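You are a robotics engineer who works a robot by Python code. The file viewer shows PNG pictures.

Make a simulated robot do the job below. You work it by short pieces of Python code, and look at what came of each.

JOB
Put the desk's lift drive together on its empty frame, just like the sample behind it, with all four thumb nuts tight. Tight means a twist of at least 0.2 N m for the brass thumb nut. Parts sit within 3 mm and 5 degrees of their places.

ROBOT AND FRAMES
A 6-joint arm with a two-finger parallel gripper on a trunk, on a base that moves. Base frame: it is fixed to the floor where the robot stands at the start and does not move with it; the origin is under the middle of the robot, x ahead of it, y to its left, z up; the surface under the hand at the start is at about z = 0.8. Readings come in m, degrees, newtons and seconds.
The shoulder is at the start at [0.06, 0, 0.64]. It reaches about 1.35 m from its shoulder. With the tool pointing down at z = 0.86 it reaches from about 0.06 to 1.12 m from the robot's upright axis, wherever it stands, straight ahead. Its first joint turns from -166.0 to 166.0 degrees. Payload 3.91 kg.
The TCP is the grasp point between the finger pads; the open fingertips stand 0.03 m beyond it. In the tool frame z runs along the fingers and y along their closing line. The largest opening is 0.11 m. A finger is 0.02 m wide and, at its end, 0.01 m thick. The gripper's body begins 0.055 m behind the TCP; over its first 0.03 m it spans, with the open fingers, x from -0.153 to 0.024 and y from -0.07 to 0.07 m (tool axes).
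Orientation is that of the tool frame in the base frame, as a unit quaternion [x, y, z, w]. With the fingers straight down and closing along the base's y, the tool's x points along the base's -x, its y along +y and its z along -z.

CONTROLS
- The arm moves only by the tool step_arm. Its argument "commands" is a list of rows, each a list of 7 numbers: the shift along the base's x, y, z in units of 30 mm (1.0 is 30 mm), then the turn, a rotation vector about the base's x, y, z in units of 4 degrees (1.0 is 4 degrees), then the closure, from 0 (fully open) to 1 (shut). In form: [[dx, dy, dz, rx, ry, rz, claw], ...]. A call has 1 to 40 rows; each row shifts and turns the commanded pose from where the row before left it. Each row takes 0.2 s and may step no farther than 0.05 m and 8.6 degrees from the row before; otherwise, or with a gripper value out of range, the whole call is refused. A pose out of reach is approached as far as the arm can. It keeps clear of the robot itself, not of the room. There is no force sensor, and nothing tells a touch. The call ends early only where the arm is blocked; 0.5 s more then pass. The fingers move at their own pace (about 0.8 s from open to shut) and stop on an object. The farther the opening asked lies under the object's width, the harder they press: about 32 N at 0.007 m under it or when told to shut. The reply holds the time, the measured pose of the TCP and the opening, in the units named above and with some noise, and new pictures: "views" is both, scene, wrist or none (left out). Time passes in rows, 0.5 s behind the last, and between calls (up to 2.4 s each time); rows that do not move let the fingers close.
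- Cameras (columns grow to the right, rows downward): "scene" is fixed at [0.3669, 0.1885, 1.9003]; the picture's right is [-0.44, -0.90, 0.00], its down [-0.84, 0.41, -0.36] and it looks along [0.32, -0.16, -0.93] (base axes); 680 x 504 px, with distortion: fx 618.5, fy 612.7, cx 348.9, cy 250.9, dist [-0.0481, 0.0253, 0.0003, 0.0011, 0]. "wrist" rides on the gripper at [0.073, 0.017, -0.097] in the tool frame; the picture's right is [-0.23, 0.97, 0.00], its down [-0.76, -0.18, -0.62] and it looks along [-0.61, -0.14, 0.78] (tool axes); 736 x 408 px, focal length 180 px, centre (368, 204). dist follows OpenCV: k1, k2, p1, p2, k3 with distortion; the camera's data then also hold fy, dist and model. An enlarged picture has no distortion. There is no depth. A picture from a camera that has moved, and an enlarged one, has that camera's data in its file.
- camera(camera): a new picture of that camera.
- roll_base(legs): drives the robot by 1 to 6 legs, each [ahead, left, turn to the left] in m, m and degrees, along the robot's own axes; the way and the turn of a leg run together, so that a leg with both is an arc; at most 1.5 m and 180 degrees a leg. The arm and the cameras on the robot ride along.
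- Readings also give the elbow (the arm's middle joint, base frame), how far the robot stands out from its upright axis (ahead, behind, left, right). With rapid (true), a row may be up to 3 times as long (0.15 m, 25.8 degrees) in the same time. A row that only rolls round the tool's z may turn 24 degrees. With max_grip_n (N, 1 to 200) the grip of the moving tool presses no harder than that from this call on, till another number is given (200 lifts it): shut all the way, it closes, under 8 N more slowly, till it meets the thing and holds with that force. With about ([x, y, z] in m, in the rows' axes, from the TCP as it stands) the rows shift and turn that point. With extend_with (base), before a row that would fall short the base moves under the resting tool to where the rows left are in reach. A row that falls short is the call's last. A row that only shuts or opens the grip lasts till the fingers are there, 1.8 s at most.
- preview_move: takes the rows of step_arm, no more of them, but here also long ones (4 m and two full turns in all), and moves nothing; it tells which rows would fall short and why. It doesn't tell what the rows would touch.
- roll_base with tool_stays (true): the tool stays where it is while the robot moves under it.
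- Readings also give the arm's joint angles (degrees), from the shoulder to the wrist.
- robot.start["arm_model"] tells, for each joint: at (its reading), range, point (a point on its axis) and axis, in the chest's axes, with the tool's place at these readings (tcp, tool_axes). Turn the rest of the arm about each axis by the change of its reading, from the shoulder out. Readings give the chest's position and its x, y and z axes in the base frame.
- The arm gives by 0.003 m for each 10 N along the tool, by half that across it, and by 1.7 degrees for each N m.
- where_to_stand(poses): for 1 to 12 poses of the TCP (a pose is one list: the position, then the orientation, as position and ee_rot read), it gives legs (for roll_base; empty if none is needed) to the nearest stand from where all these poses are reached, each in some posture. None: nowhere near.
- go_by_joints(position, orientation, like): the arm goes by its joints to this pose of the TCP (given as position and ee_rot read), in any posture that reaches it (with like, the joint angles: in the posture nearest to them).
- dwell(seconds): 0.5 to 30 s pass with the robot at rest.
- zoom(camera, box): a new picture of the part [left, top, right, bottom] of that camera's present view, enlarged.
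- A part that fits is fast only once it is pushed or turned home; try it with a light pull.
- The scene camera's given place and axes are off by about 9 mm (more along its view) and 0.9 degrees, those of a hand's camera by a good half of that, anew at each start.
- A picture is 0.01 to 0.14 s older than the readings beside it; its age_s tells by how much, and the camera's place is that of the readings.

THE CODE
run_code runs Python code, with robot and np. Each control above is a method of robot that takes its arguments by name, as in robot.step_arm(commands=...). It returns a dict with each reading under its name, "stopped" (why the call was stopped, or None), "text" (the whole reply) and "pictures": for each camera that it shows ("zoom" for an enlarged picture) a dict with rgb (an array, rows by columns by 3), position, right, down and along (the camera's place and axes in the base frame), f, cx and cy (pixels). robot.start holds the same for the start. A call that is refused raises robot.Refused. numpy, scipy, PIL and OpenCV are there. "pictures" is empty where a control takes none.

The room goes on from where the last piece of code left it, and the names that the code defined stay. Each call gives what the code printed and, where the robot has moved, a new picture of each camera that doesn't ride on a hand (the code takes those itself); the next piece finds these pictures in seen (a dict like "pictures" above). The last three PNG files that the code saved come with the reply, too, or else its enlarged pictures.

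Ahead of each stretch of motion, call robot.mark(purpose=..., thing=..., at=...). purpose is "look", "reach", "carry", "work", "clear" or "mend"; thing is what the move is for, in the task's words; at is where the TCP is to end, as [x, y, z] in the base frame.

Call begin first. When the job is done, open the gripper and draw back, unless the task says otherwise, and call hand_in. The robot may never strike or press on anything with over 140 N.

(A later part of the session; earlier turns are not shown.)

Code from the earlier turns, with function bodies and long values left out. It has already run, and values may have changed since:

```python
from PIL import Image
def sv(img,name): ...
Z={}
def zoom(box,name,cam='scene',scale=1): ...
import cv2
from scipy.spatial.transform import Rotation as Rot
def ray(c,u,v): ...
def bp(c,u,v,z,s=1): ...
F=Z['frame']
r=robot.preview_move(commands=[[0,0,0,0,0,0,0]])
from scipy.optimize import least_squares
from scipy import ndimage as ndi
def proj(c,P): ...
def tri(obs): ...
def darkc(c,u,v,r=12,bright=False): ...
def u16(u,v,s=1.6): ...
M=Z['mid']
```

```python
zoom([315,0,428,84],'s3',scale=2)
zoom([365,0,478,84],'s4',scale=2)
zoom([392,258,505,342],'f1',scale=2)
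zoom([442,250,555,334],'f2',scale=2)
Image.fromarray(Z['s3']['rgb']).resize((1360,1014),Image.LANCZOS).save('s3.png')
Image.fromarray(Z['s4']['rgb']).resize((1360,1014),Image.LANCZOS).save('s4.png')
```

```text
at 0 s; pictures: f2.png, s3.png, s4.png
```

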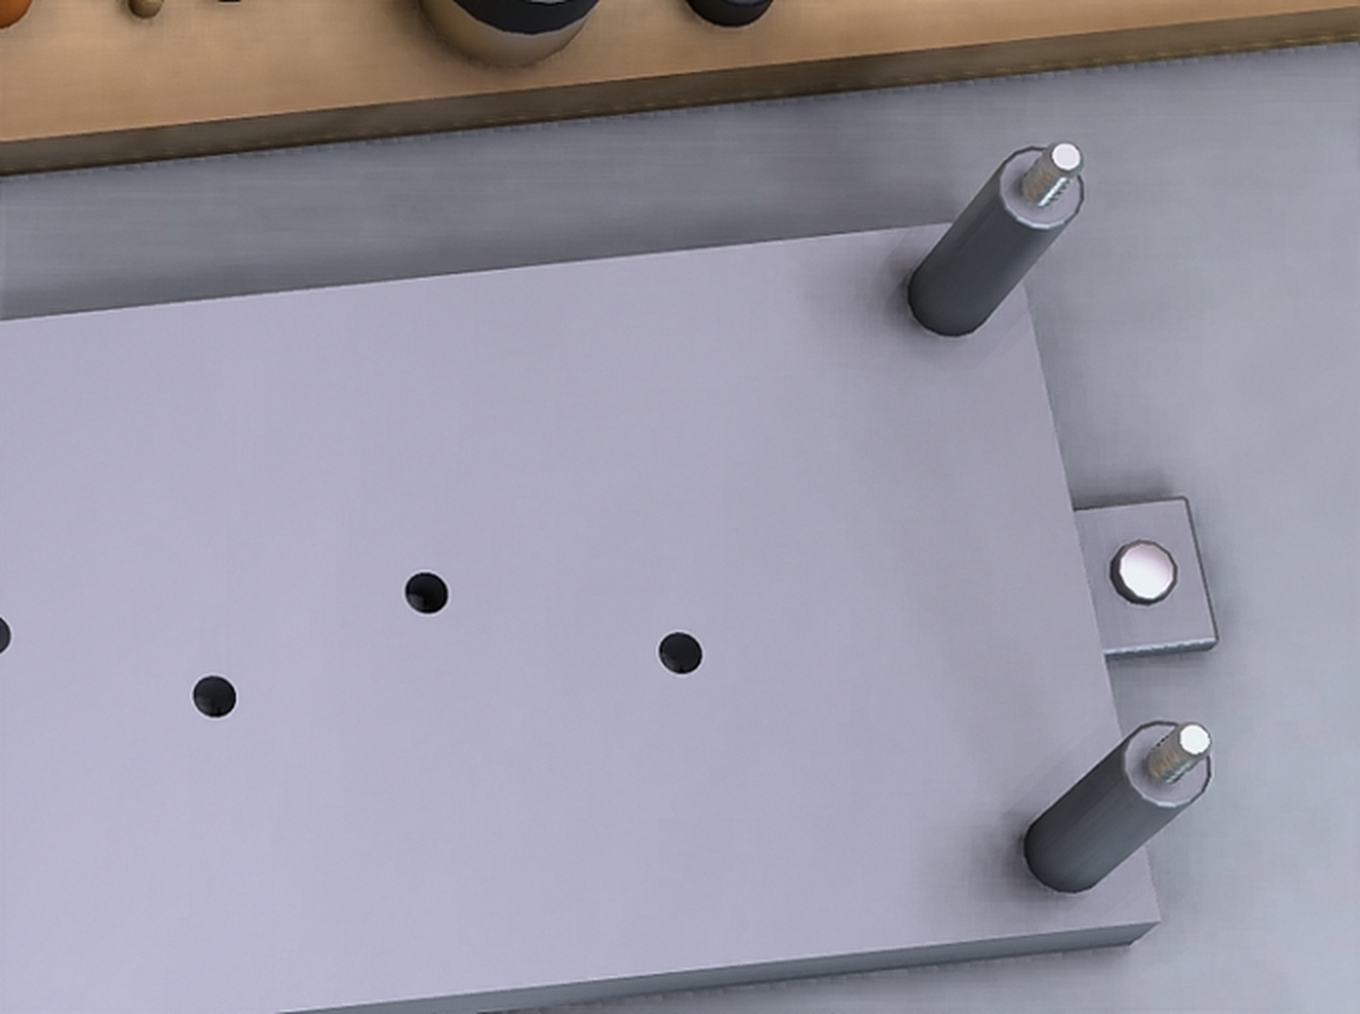

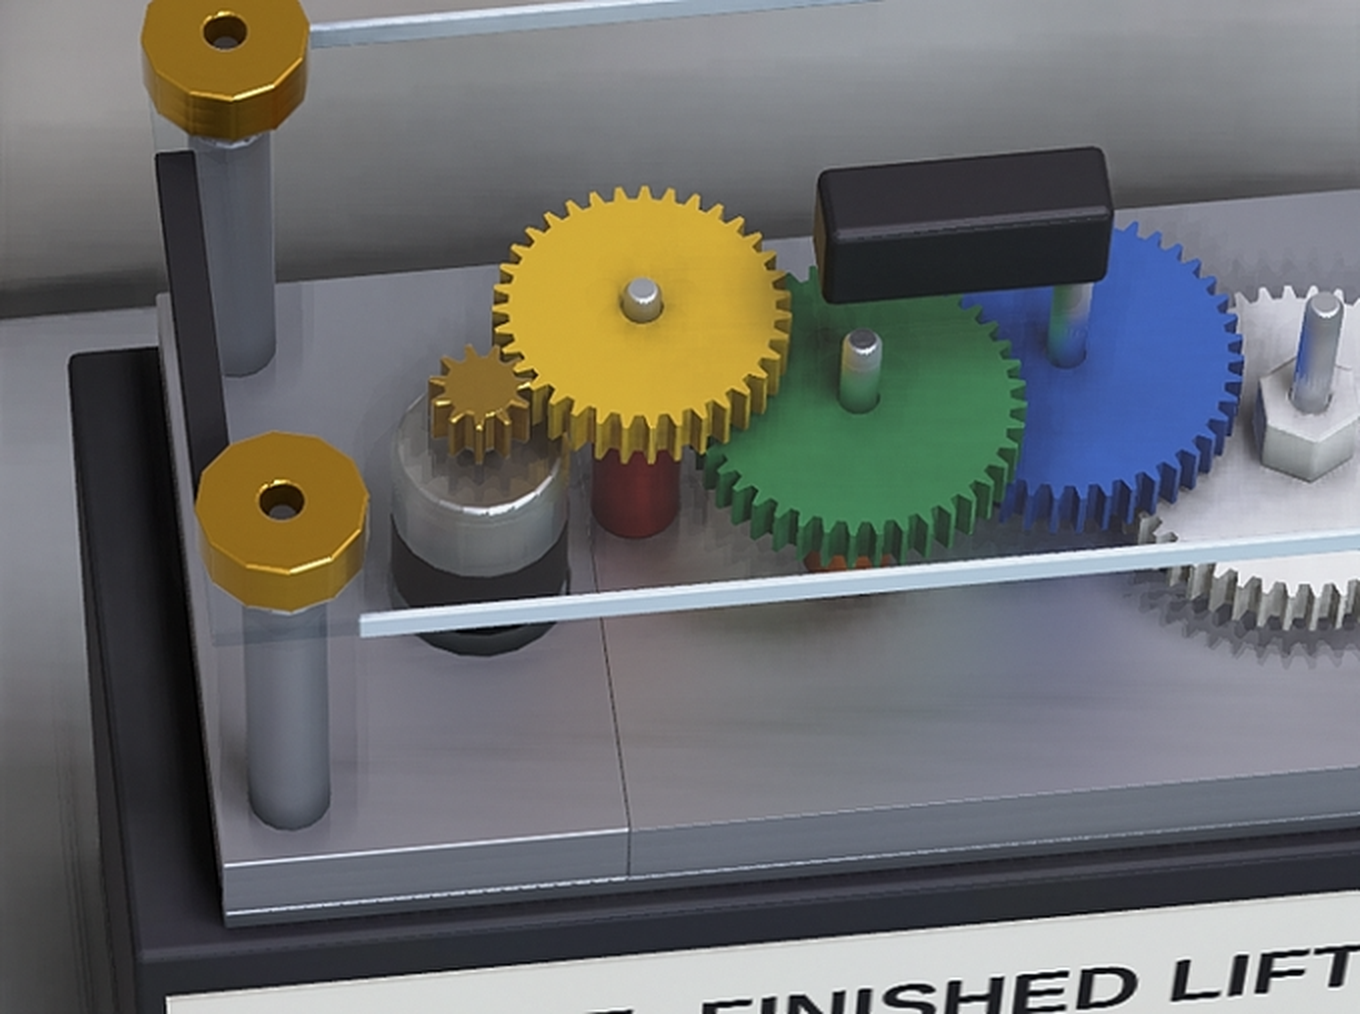

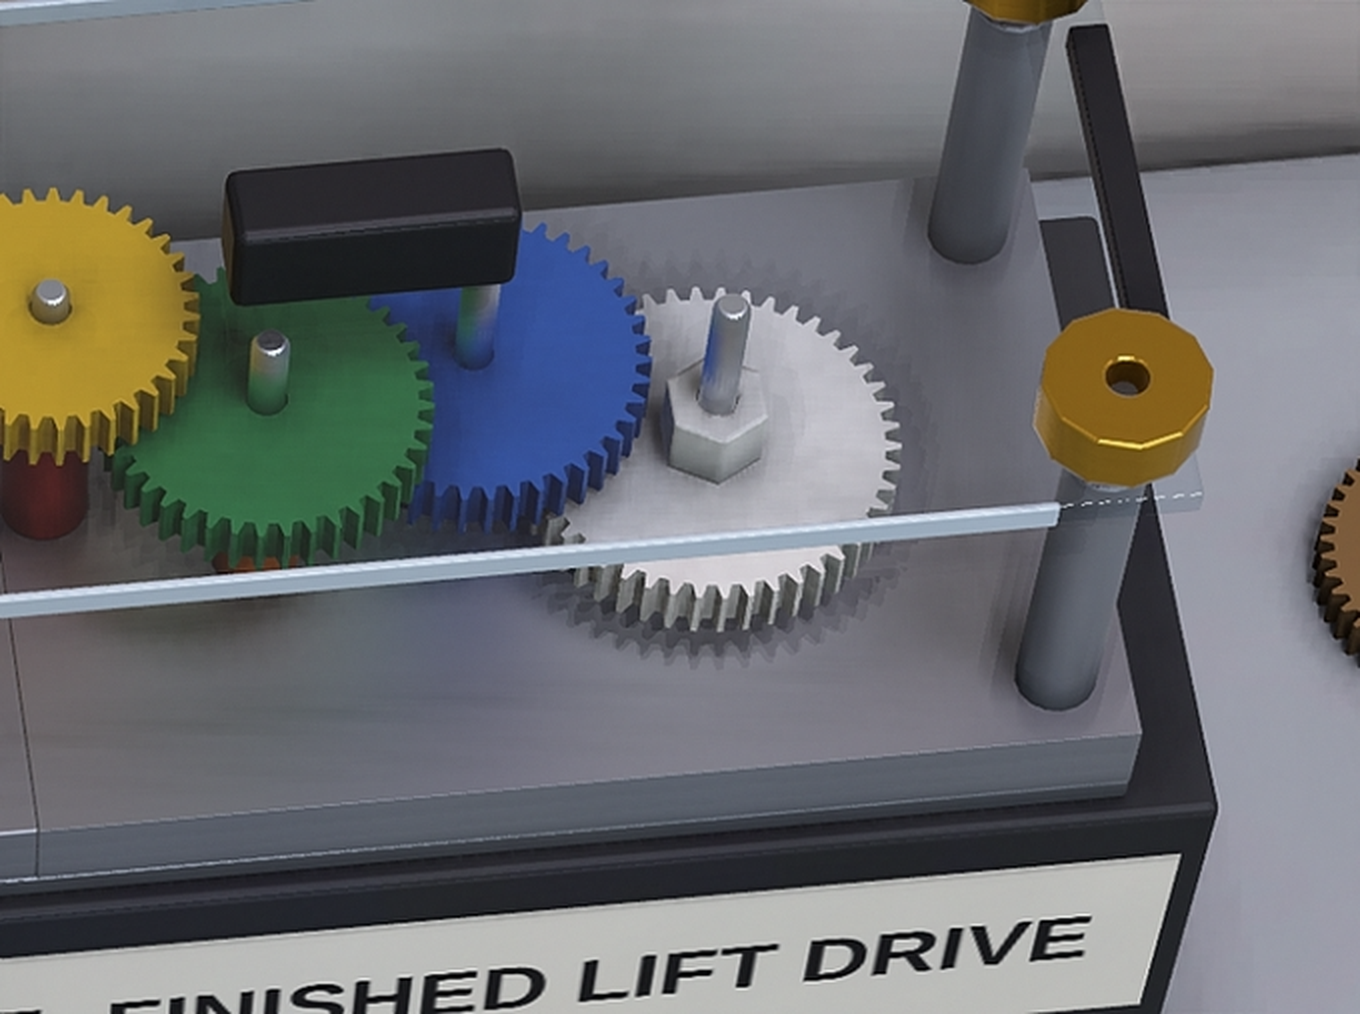

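```python
zp=0.818
cBL=bp(Z['fl'],621,117,zp,1.6);cFL=bp(Z['fl'],702,707,zp,1.6);cFR=bp(Z['f2'],1160,921,zp,2)
ex=(cFR-cFL);L=np.linalg.norm(ex);ex/=L; ey=np.cross([0,0,1],ex); Wd=(cBL-cFL)@ey
print(L,Wd,(cBL-cFL)@ex,np.degrees(np.arctan2(ex[1],ex[0])))
HP={}
for n,a in [('h1',(229.2,311.95)),('h2',(299.83,331.27)),('h3',(366.2,298.92)),('h4',(445.74,317.66))]:
    P=bp(F,*a,zp)-cFL; HP[n]=np.array([P@ex,P@ey]);print(n,HP[n])
P=bp(Z['fl'],914,413,zp,1.6)-cFL;HP['m']=np.array([P@ex,P@ey]);print('m',HP['m'], np.linalg.norm(bp(Z['fl'],834,413,zp,1.6)-bp(Z['fl'],995,413,zp,1.6)))
obs=[(Z['s3'],224,862,(0,0)),(Z['s3'],157,294,(0,Wd)),(Z['s4'],1141,733,(L,0)),(Z['s4'],1028,170,(L,Wd))]
def spt(p,a,b,h=0):
    return np.array([p[0]+a*np.cos(p[3])-b*np.sin(p[3]),p[1]+a*np.sin(p[3])+b*np.cos(p[3]),p[2]+h])
def res(p): return np.concatenate([proj(c,spt(p,*ab))[0]-u16(u,v,2) for c,u,v,ab in obs])
s=least_squares(res,[1.0,-.1,.92,-1.9]);ps=s.x;print(ps,np.degrees(ps[3]),s.fun)
def hfit(c,u,v,ab,sc=2):
    s=least_squares(lambda h:proj(c,spt(ps,*ab,h[0]))[0]-u16(u,v,sc),[0.02]);return s.x[0].round(4),s.fun.round(1)
for n,c,u,v,k in [('ax1top',Z['s3'],642,291,'h1'),('yel top',Z['s3'],642,305,'h1'),('ax2top',Z['s3'],863,341,'h2'),('green top',Z['s3'],858,396,'h2'),('blue top',Z['s3'],1067,351,'h3'),('ax4top',Z['s4'],733,305,'h4'),('hex top',Z['s4'],718,397,'h4'),('white top',Z['s4'],714,443,'h4'),('pinion',Z['s3'],480,388,'m'),('motor top',Z['s3'],480,447,'m')]:
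    print(n,hfit(c,u,v,HP[k]))
print('nut',hfit(Z['s3'],282,497,(.012,.012)),hfit(Z['s4'],1127,375,(L-.012,.012)),'handle',hfit(Z['s3'],965,192,(L/2,Wd/2)))
print('plate bottom',hfit(Z['s4'],1128,793,(L,0)))
```

```text
0.24085628071541068 0.11220003075618057 0.00022506673953378122 -110.38321654144963
h1 [0.0724 0.0626]
h2 [0.105  0.0494]
h3 [0.14   0.0622]
h4 [0.1769 0.0488]
m [0.0461 0.0501] 0.029467014557695164
[ 1.0304 -0.1062  0.9568 -1.9254] -110.3200490523064 [-0.6393 -0.3455  0.0515  0.1149  1.0609 -1.2996 -0.4818  1.5903]
ax1top (np.float64(0.0478), array([0.7, 0. ]))
yel top (np.float64(0.0447), array([0.4, 0. ]))
ax2top (np.float64(0.0478), array([0.4, 0. ]))
green top (np.float64(0.0357), array([0.7, 0.1]))
blue top (np.float64(0.0269), array([-0.2, -0. ]))
ax4top (np.float64(0.0481), array([0.3, 0. ]))
hex top (np.float64(0.0277), array([0.2, 0. ]))
white top (np.float64(0.0173), array([-1.6, -0.3]))
pinion (np.float64(0.0437), array([1.1, 0. ]))
motor top (np.float64(0.0305), array([0.7, 0. ]))
nut (np.float64(0.0683), array([ 1., -0.])) (np.float64(0.0684), array([0.5, 0.1])) handle (np.float64(0.0705), array([1.4, 0.1]))
plate bottom (np.float64(-0.0153), array([-0.5, -0.1]))
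at 0 s; pictures: none, as the robot has not moved
```

```python
CMD=dict(p=np.array([0.4035,-0.437,1.1535]),yaw=0.0,c=0.0)
LOG=[]
R0=Rot.from_quat([0,1,0,0])
def Rtool(yaw): return (Rot.from_euler('z',yaw,degrees=True)*R0).as_matrix()
def clos(w): return float(np.clip(1-w/0.11,0,1))
def report(r):
    R=Rot.from_quat(r['ee_rot']); e=(R*Rot.from_matrix(Rtool(CMD['yaw'])).inv()).as_rotvec(degrees=True)
    print('t',r['time_s'],'pos',np.array(r['position']),'d(mm)',((np.array(r['position'])-CMD['p'])*1000).round(1),'rot err',e.round(2),'open',r['opening'],'q',r['joint angles'],'STOP' if r['stopped'] else '',r['stopped'] or '')
def send(rows,**kw):
    r=None
    for i in range(0,len(rows),40):
        rr=rows[i:i+40]
        r=robot.step_arm(commands=[[float(x) for x in q] for q in rr],views='none',**kw)
        a=np.array(rr); CMD['p']=CMD['p']+a[:,:3].sum(0)*0.03; CMD['yaw']+=a[:,5].sum()*4; CMD['c']=a[-1,6]
        LOG.append((dict(p=CMD['p'].copy(),yaw=CMD['yaw']),r))
        if r['stopped']: print(r['text']); break
    CMD['r']=r
    report(r); return r
def plan(wps,yaw=None,w=None,v=0.042,blend=0.03,wspan=(0,1),yspan=(0,1),rv=7.5,nmin=1,start=None):
    st=start or CMD
    P=[st['p']]+[np.array(q,float) for q in wps]
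    pts=[P[0]]
    for i in range(1,len(P)-1):
        a,b,c=P[i-1],P[i],P[i+1];la=np.linalg.norm(b-a);lc=np.linalg.norm(c-b)
        d1=min(blend,la*0.5);d2=min(blend,lc*0.5)
        s=b+(a-b)/max(la,1e-9)*d1;e=b+(c-b)/max(lc,1e-9)*d2
        for t in np.linspace(0,1,12): pts.append((1-t)**2*s+2*t*(1-t)*b+t*t*e)
    pts.append(P[-1]);pts=np.array(pts)
    s=np.r_[0,np.cumsum(np.linalg.norm(np.diff(pts,axis=0),axis=1))];Lt=s[-1]
    dy=0 if yaw is None else yaw-st['yaw']; c1=st['c'] if w is None else clos(w)
    n=nmin
    while True:
        wt=np.ones(n)
        if n>=3: wt[0]=0.5;wt[-1]=0.4
        if n>=6: wt[0]=0.35;wt[1]=0.75;wt[-1]=0.25;wt[-2]=0.65
        f=np.r_[0,np.cumsum(wt)]/wt.sum()
        fy=np.clip((f-yspan[0])/(yspan[1]-yspan[0]),0,1)
        if np.diff(f).max()*Lt<=v and np.diff(fy).max()*abs(dy)<=rv: break
        n+=1
    Q=np.stack([np.interp(f*Lt,s,pts[:,k]) for k in range(3)],1) if Lt>1e-9 else np.repeat(pts[:1],n+1,0)
    fw=np.clip((f-wspan[0])/(wspan[1]-wspan[0]),0,1)
    return [[*((Q[i+1]-Q[i])/0.03),0,0,(fy[i+1]-fy[i])*dy/4,st['c']+(c1-st['c'])*fw[i+1]] for i in range(n)]
def go(wps,grip_n=None,**kw):
    rows=plan(wps,**kw)
    return send(rows,**({} if grip_n is None else dict(max_grip_n=grip_n)))
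V={}
def wshot(name,save=True):
    w=robot.camera(camera='wrist')['pictures']['wrist']; Z[name]=w
    V[name]=dict(cam=w,cmd=dict(p=CMD['p'].copy(),yaw=CMD['yaw']),r=CMD.get('r'))
    if save: Image.fromarray(w['rgb']).resize((1472,816),Image.LANCZOS).save(name+'.png')
    return w
robot.mark(purpose='reach',thing='first axle',at=[0.705,-0.007,0.945])
r=go([[0.49,-0.28,1.05]],yaw=-40)
w=wshot('v1')
def campose(w,r):
    R=Rot.from_quat(r['ee_rot']).as_matrix(); print('cam in tool',R.T@(w['position']-np.array(r['position'])), R.T@w['along'],R.T@w['right'])
campose(w,r); campose(Z['wa'],robot.start)
print(r['text'])
```

```text
t 2.2 pos [ 0.4879 -0.2774  1.0491] d(mm) [-2.1  2.6 -0.9] rot err [ 0.18 -0.19  0.01] open 0.1099 q [33.0, -8.3, 0.0, 100.7, 0.2, 87.4, 7.0]  
cam in tool [ 0.07    0.0167 -0.0976] [-0.607  -0.1406  0.7821] [-0.2258  0.9742 -0.0001]
cam in tool [ 0.0713  0.0177 -0.0978] [-0.6073 -0.1416  0.7818] [-0.229   0.9733 -0.0017]
time_s: 2.2
position: [0.4879, -0.2774, 1.0491]
ee_rot: [0.342, 0.94, 0.002, 0.001]
opening: 0.1099
joint angles: [33.0, -8.3, 0.0, 100.7, 0.2, 87.4, 7.0]
elbow: [0.0275, 0.0235, 1.2325]
joints allow a turn about the tool's z of: [160.0, -180.0]
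robot x, y, heading: [0.0008, 0.0009, -0.3]
stands out: [0.646, 0.305, 0.305, 0.383]
chest position: [0.0616, -0.0005, 0.6393]
chest axes: [[1.0, 0.0, -0.0021], [0.0, 1.0, 0.0008], [0.0021, -0.0008, 1.0]]
at 2 s; pictures: scene, v1.png
```

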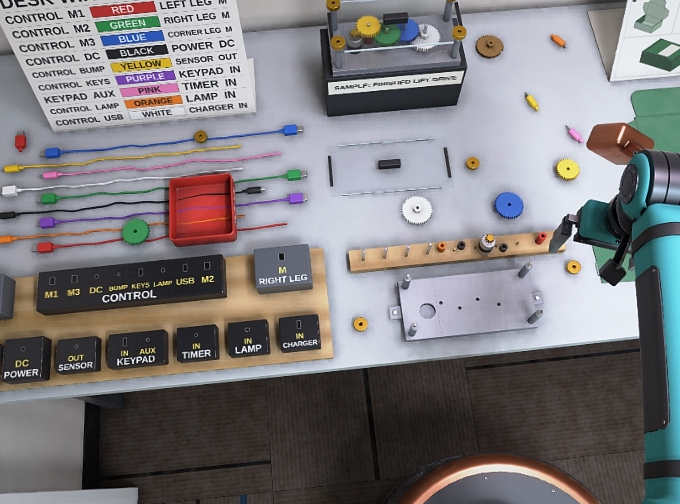

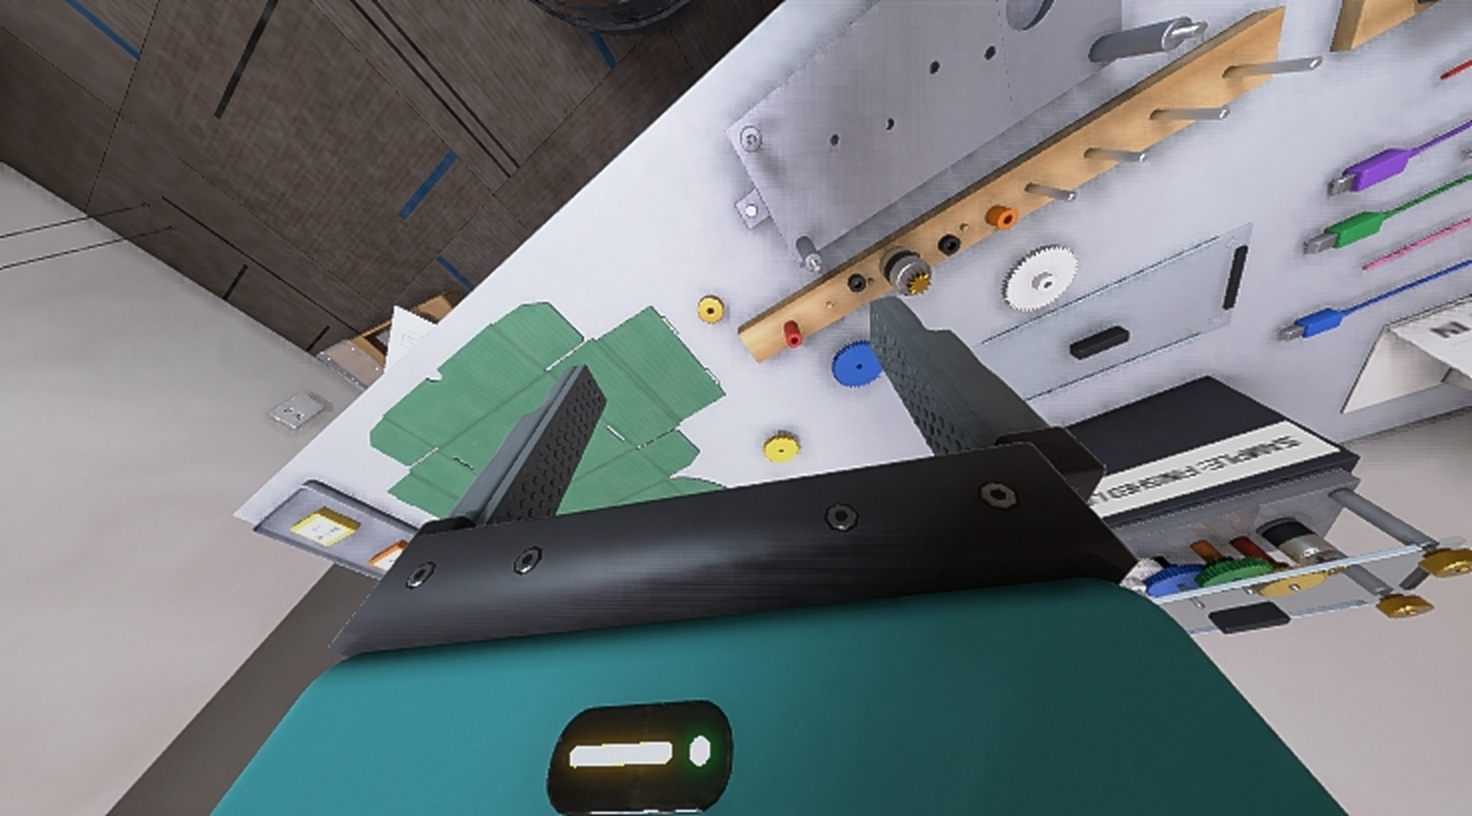

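```python
import time
def mosaic(name,box,k=4,cam='wrist'):
    # stitch zoom tiles into one pinhole picture
    Wc,Hc=(736,408) if cam=='wrist' else (680,504)
    tw,th=Wc/k,Hc/k
    nx=int(np.ceil((box[2]-box[0]-1e-6)/(tw*0.96)));ny=int(np.ceil((box[3]-box[1]-1e-6)/(th*0.96)))
    xs=np.linspace(box[0],max(box[0],box[2]-tw),nx) if nx>1 else [min(max((box[0]+box[2]-tw)/2,0),Wc-tw)]
    ys=np.linspace(box[1],max(box[1],box[3]-th),ny) if ny>1 else [min(max((box[1]+box[3]-th)/2,0),Hc-th)]
    T=[robot.zoom(camera=cam,box=[float(x),float(y),float(x+tw),float(y+th)])['pictures']['zoom'] for y in ys for x in xs]
    f=T[0]['f']
    x0=min(-t['cx']/t['f'] for t in T);x1=max((t['rgb'].shape[1]-t['cx'])/t['f'] for t in T)
    y0=min(-t['cy']/t['f'] for t in T);y1=max((t['rgb'].shape[0]-t['cy'])/t['f'] for t in T)
    cx,cy=-x0*f,-y0*f;Wd_,Hd=int((x1-x0)*f),int((y1-y0)*f)
    out=np.zeros((Hd,Wd_,3),np.uint8)
    for t in T:
        s=f/t['f'];A=np.array([[s,0,cx-s*t['cx']],[0,s,cy-s*t['cy']]])
        im=cv2.warpAffine(t['rgb'],A,(Wd_,Hd),flags=cv2.INTER_CUBIC,borderMode=cv2.BORDER_REPLICATE)
        m=cv2.warpAffine(np.ones(t['rgb'].shape[:2],np.uint8),A,(Wd_,Hd),flags=cv2.INTER_NEAREST)>0
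        out[m]=im[m]
    c={k_:v for k_,v in T[-1].items() if k_!='rgb'};c.update(rgb=out,f=f,cx=cx,cy=cy)
    c['spread']=np.ptp([t['position'] for t in T],axis=0)
    c['cmd']=dict(p=CMD['p'].copy(),yaw=CMD['yaw']);c['kind']=cam
    Z[name]=c;return c
t0=time.time()
m=mosaic('m1',[340,0,700,240],k=4)
print(time.time()-t0,m['rgb'].shape,m['f'],m['cx'],m['cy'],m['spread'],m['position'],Z['v1']['position'])
sv(m['rgb'],'m1.png')
z=zoom([555,240,678,315],'ws',cam='wrist',scale=2)
print({k:v for k,v in z.items() if k!='rgb'})
```

```text
8.332990169525146 (960, 1440, 3) 720.3 112.0 816.0 [0. 0. 0.] [ 0.4447 -0.2199  1.1467] [ 0.4447 -0.2199  1.1467]
{'position': array([ 0.4447, -0.2199,  1.1467]), 'right': array([0.799 , 0.6013, 0.0045]), 'down': array([ 0.4682, -0.6269,  0.6227]), 'along': array([ 0.3773, -0.4954, -0.7824]), 'f': 979.6, 'cx': -983.8, 'cy': -195.8, 'age_s': 0.127}
at 2 s; pictures: m1.png, ws.png
```

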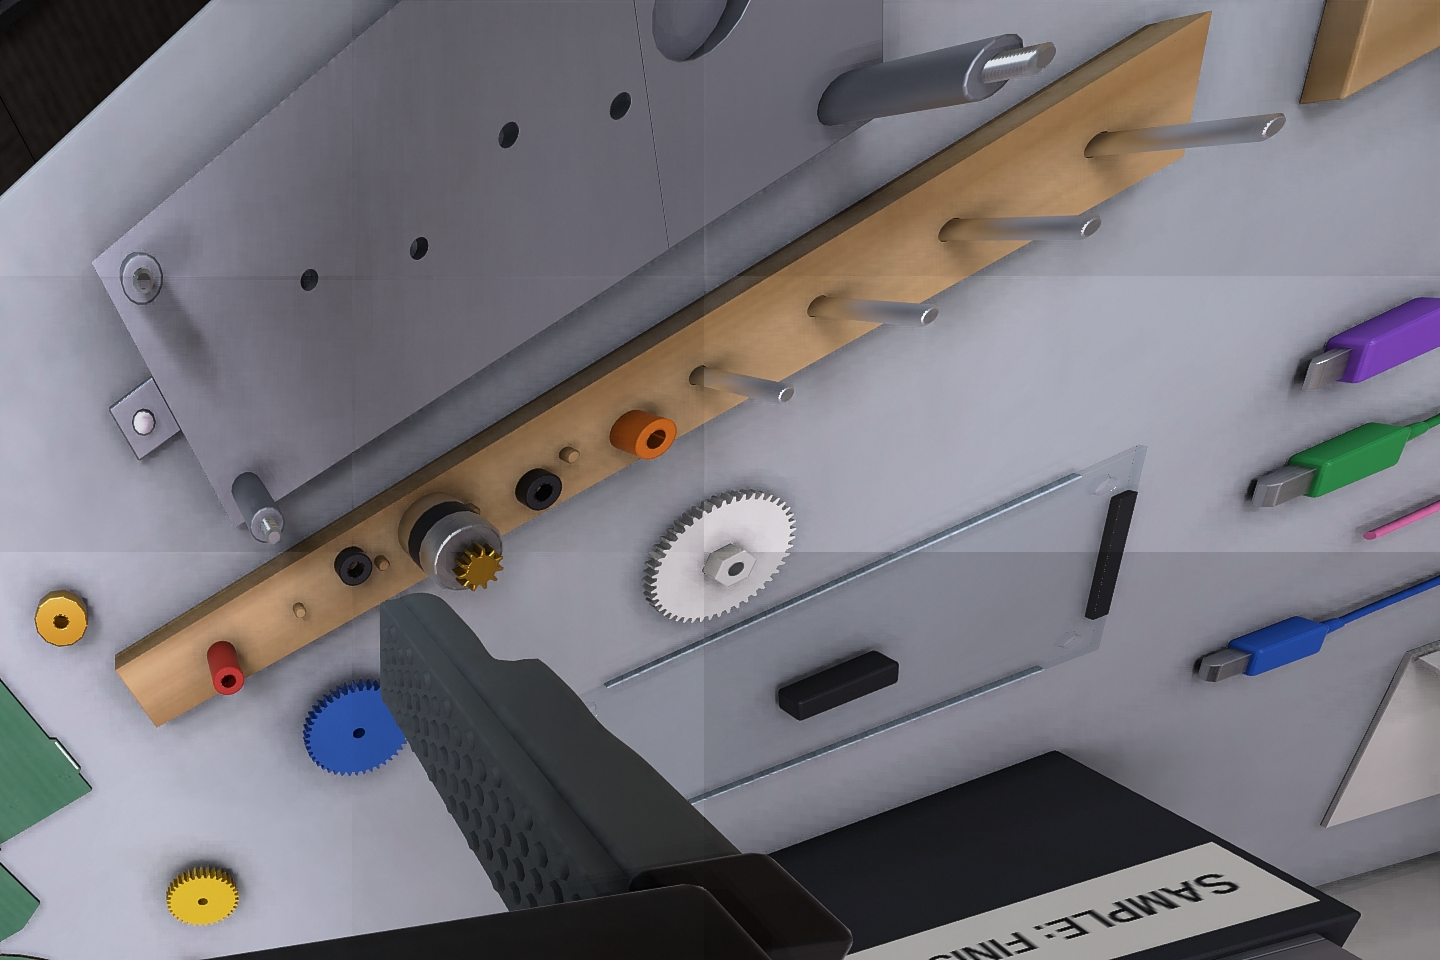

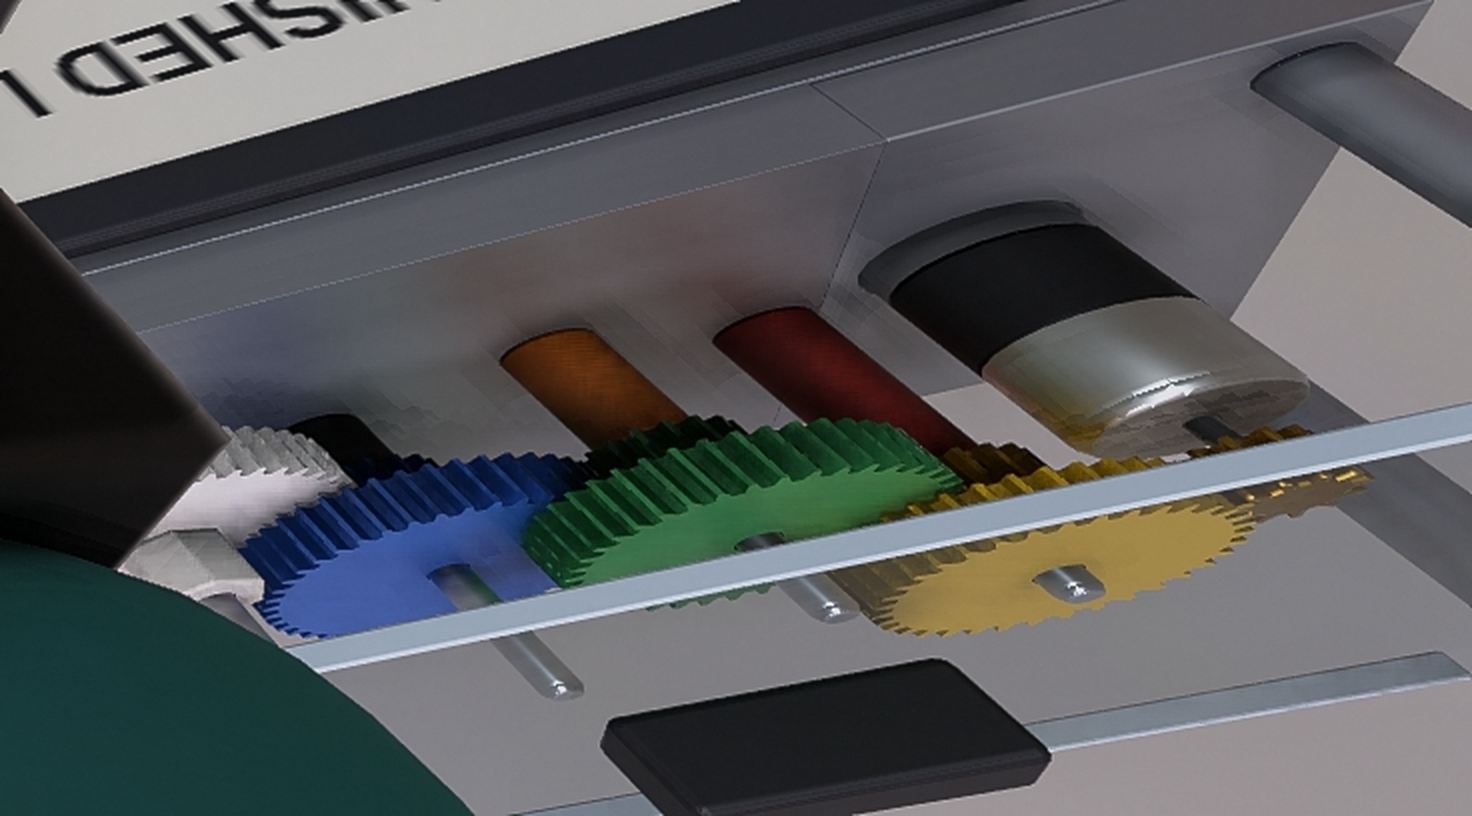

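```python
m0=Z['m1']
Z['fing1']=mosaic('fing1',[200,140,540,290],k=4)
r=go([[0.60,-0.115,0.985]],yaw=-80)
w=wshot('v2');campose(w,r)
m=mosaic('m2',[190,0,700,300],k=4)
sv(m['rgb'],'m2.png')
```

```text
t 5.0 pos [ 0.5984 -0.1121  0.9871] d(mm) [-1.6  2.9  2.1] rot err [0.16 0.01 0.14] open 0.1099 q [11.9, -4.5, 0.0, 103.6, 0.2, 80.8, 68.0]  
cam in tool [ 0.0717  0.0167 -0.0965] [-0.6049 -0.1433  0.7833] [-0.2279  0.9737  0.0022]
at 5 s; pictures: scene, v2.png
```

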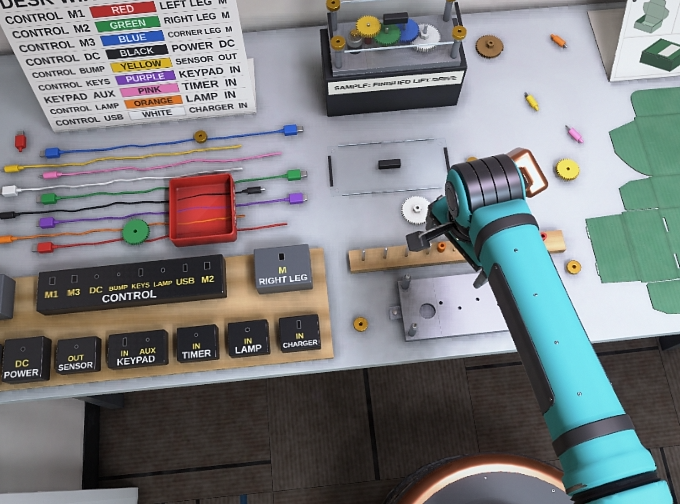

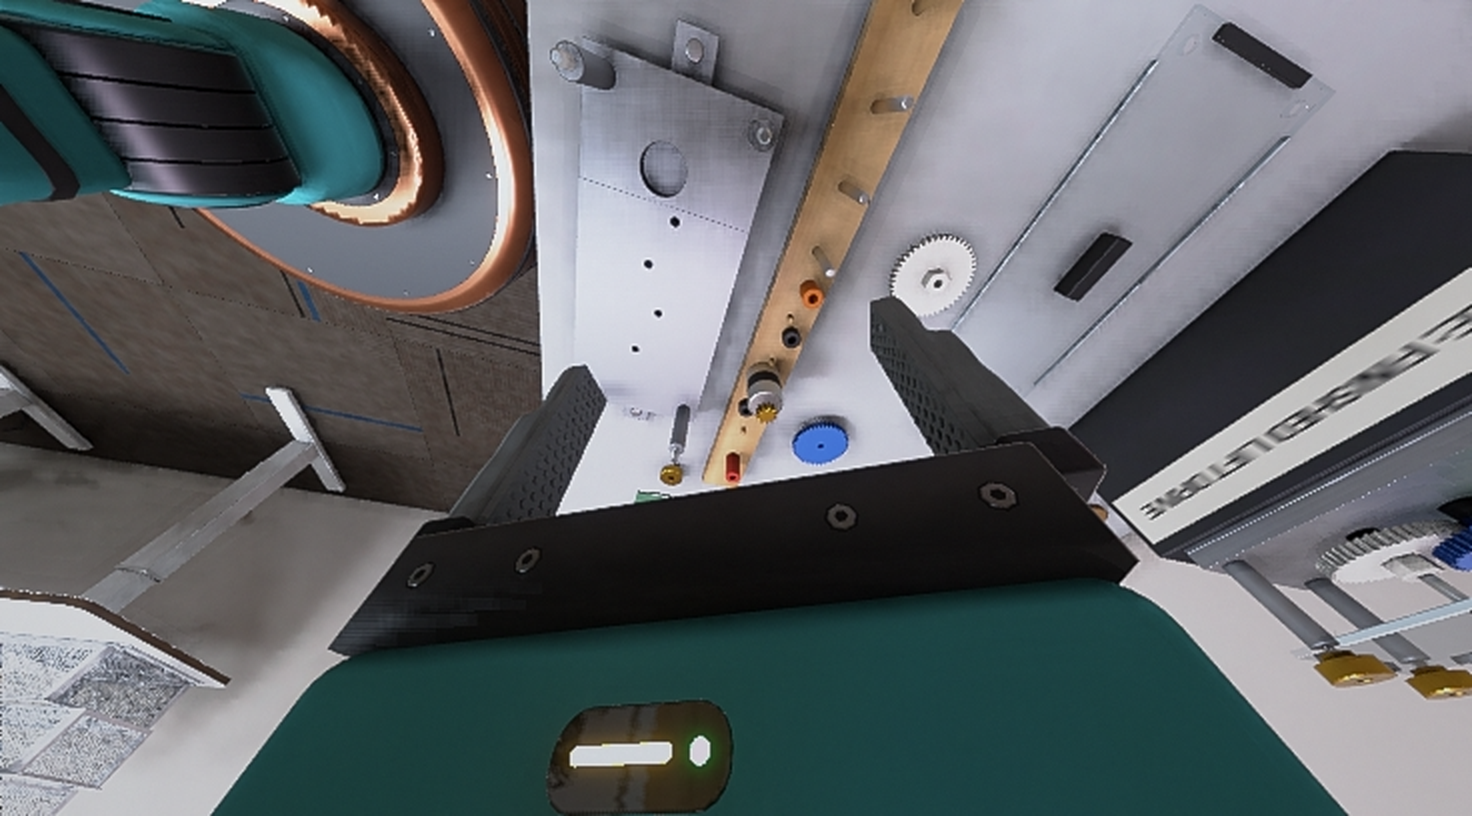

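View /workdir/runs/start0/m2.png

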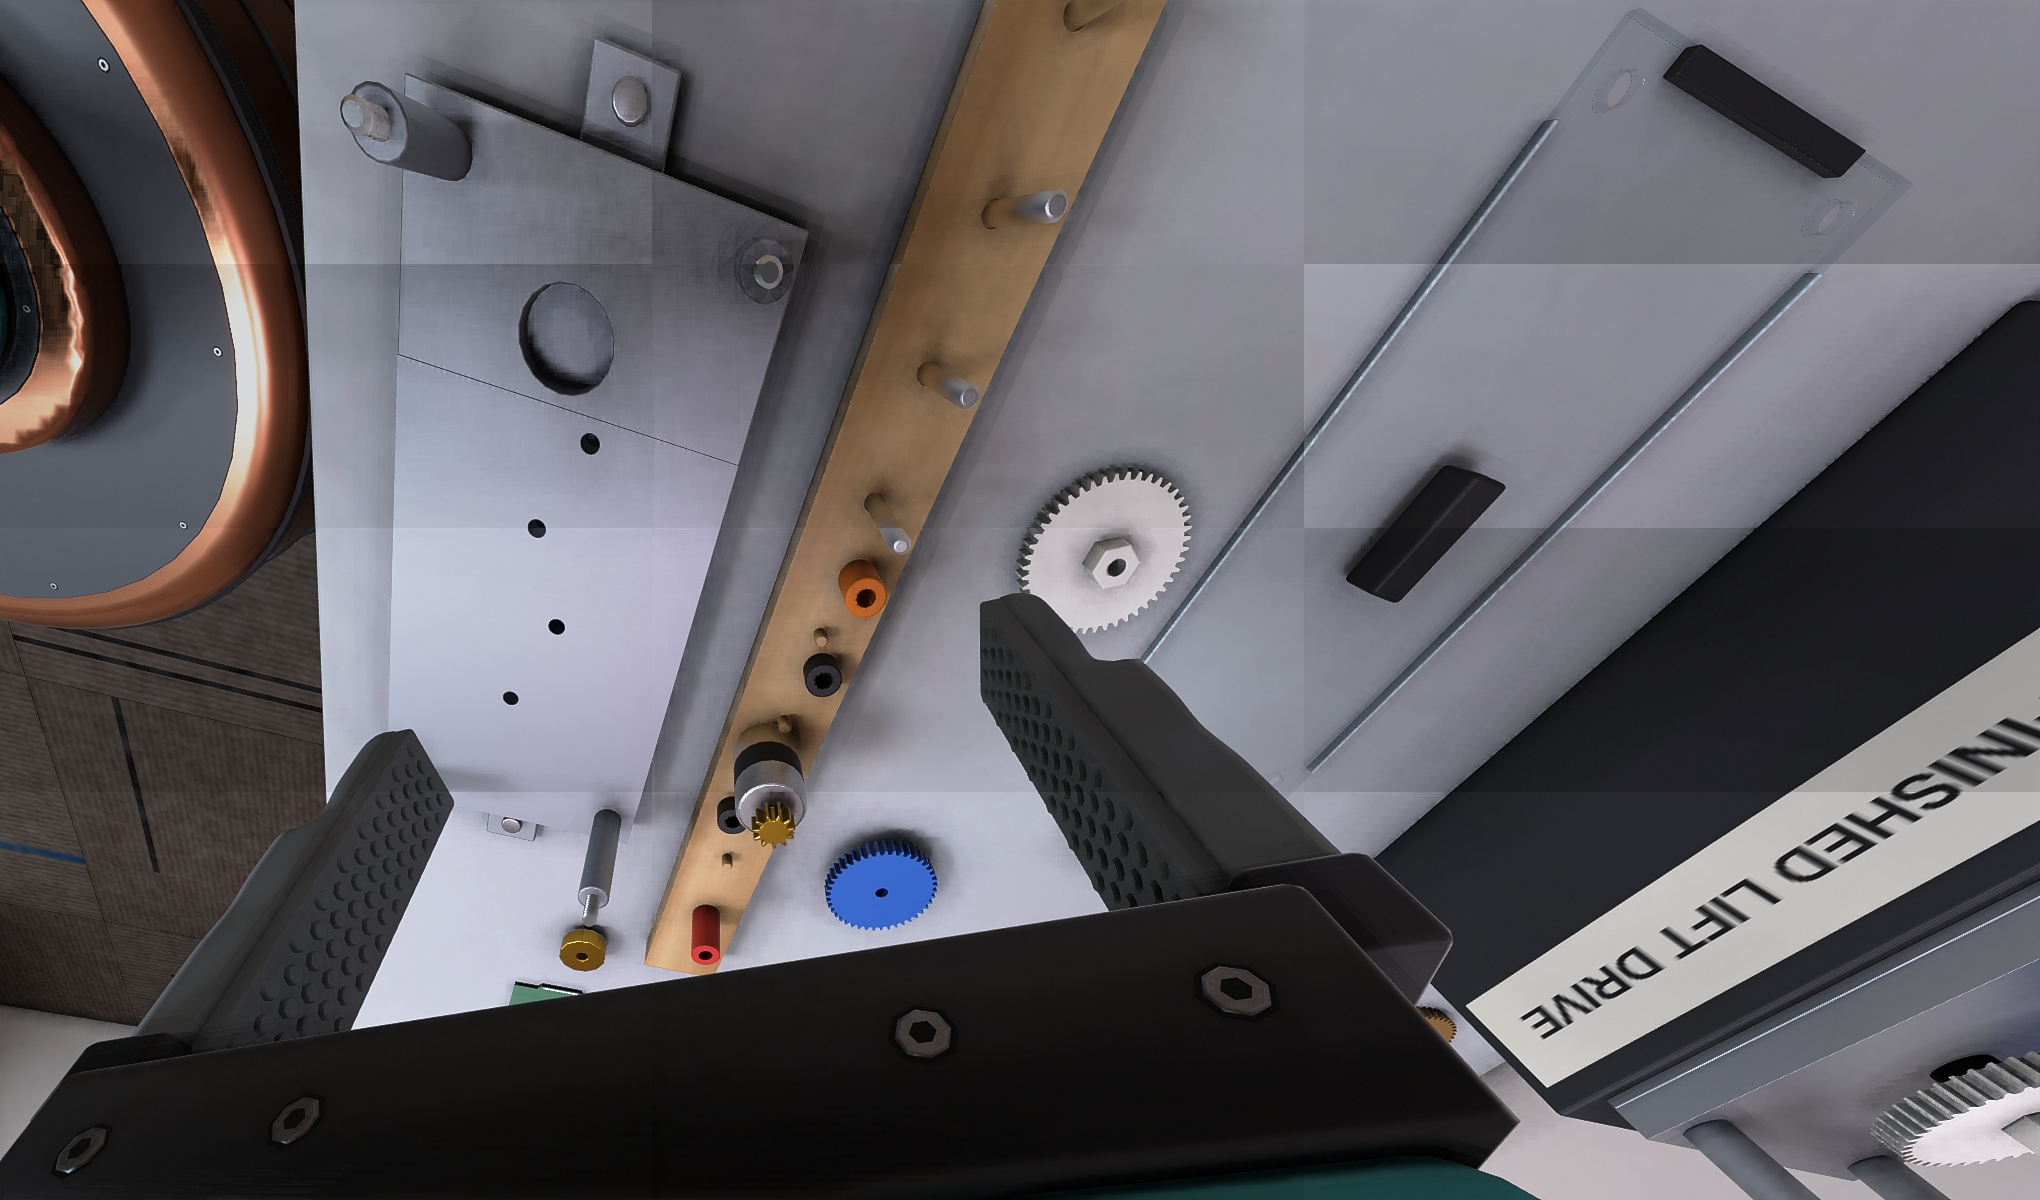

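```python
zoom([613,240,736,355],'ws2',cam='wrist',scale=2)
m=mosaic('fing2',[230,140,500,270],k=6)
print(m['rgb'].shape,m['f'],m['cx'],m['cy'],Z['m2']['rgb'].shape)
sv(m['rgb'],'fing2.png')
for n in ['wa','m1','m2']:
    c=Z[n]; 
    cm=c.get('cmd',dict(p=np.array([0.4035,-0.437,1.1535]),yaw=0)); R=Rtool(cm['yaw'])
    print(n,R.T@(c['position']-cm['p']),R.T@c['along'],R.T@c['right'])
```

```text
(779, 1619, 3) 1080.2 827.8 384.0 (1200, 2040, 3)
wa [ 0.0703  0.0176 -0.0979] [-0.606  -0.1404  0.783 ] [-0.2271  0.9738 -0.0012]
m1 [ 0.0733  0.0169 -0.0967] [-0.6075 -0.137   0.7824] [-0.2256  0.9742 -0.0045]
m2 [ 0.0746  0.0154 -0.0988] [-0.6031 -0.1417  0.785 ] [-0.2255  0.9742  0.0026]
at 5 s; pictures: ws2.png, fing2.png
```

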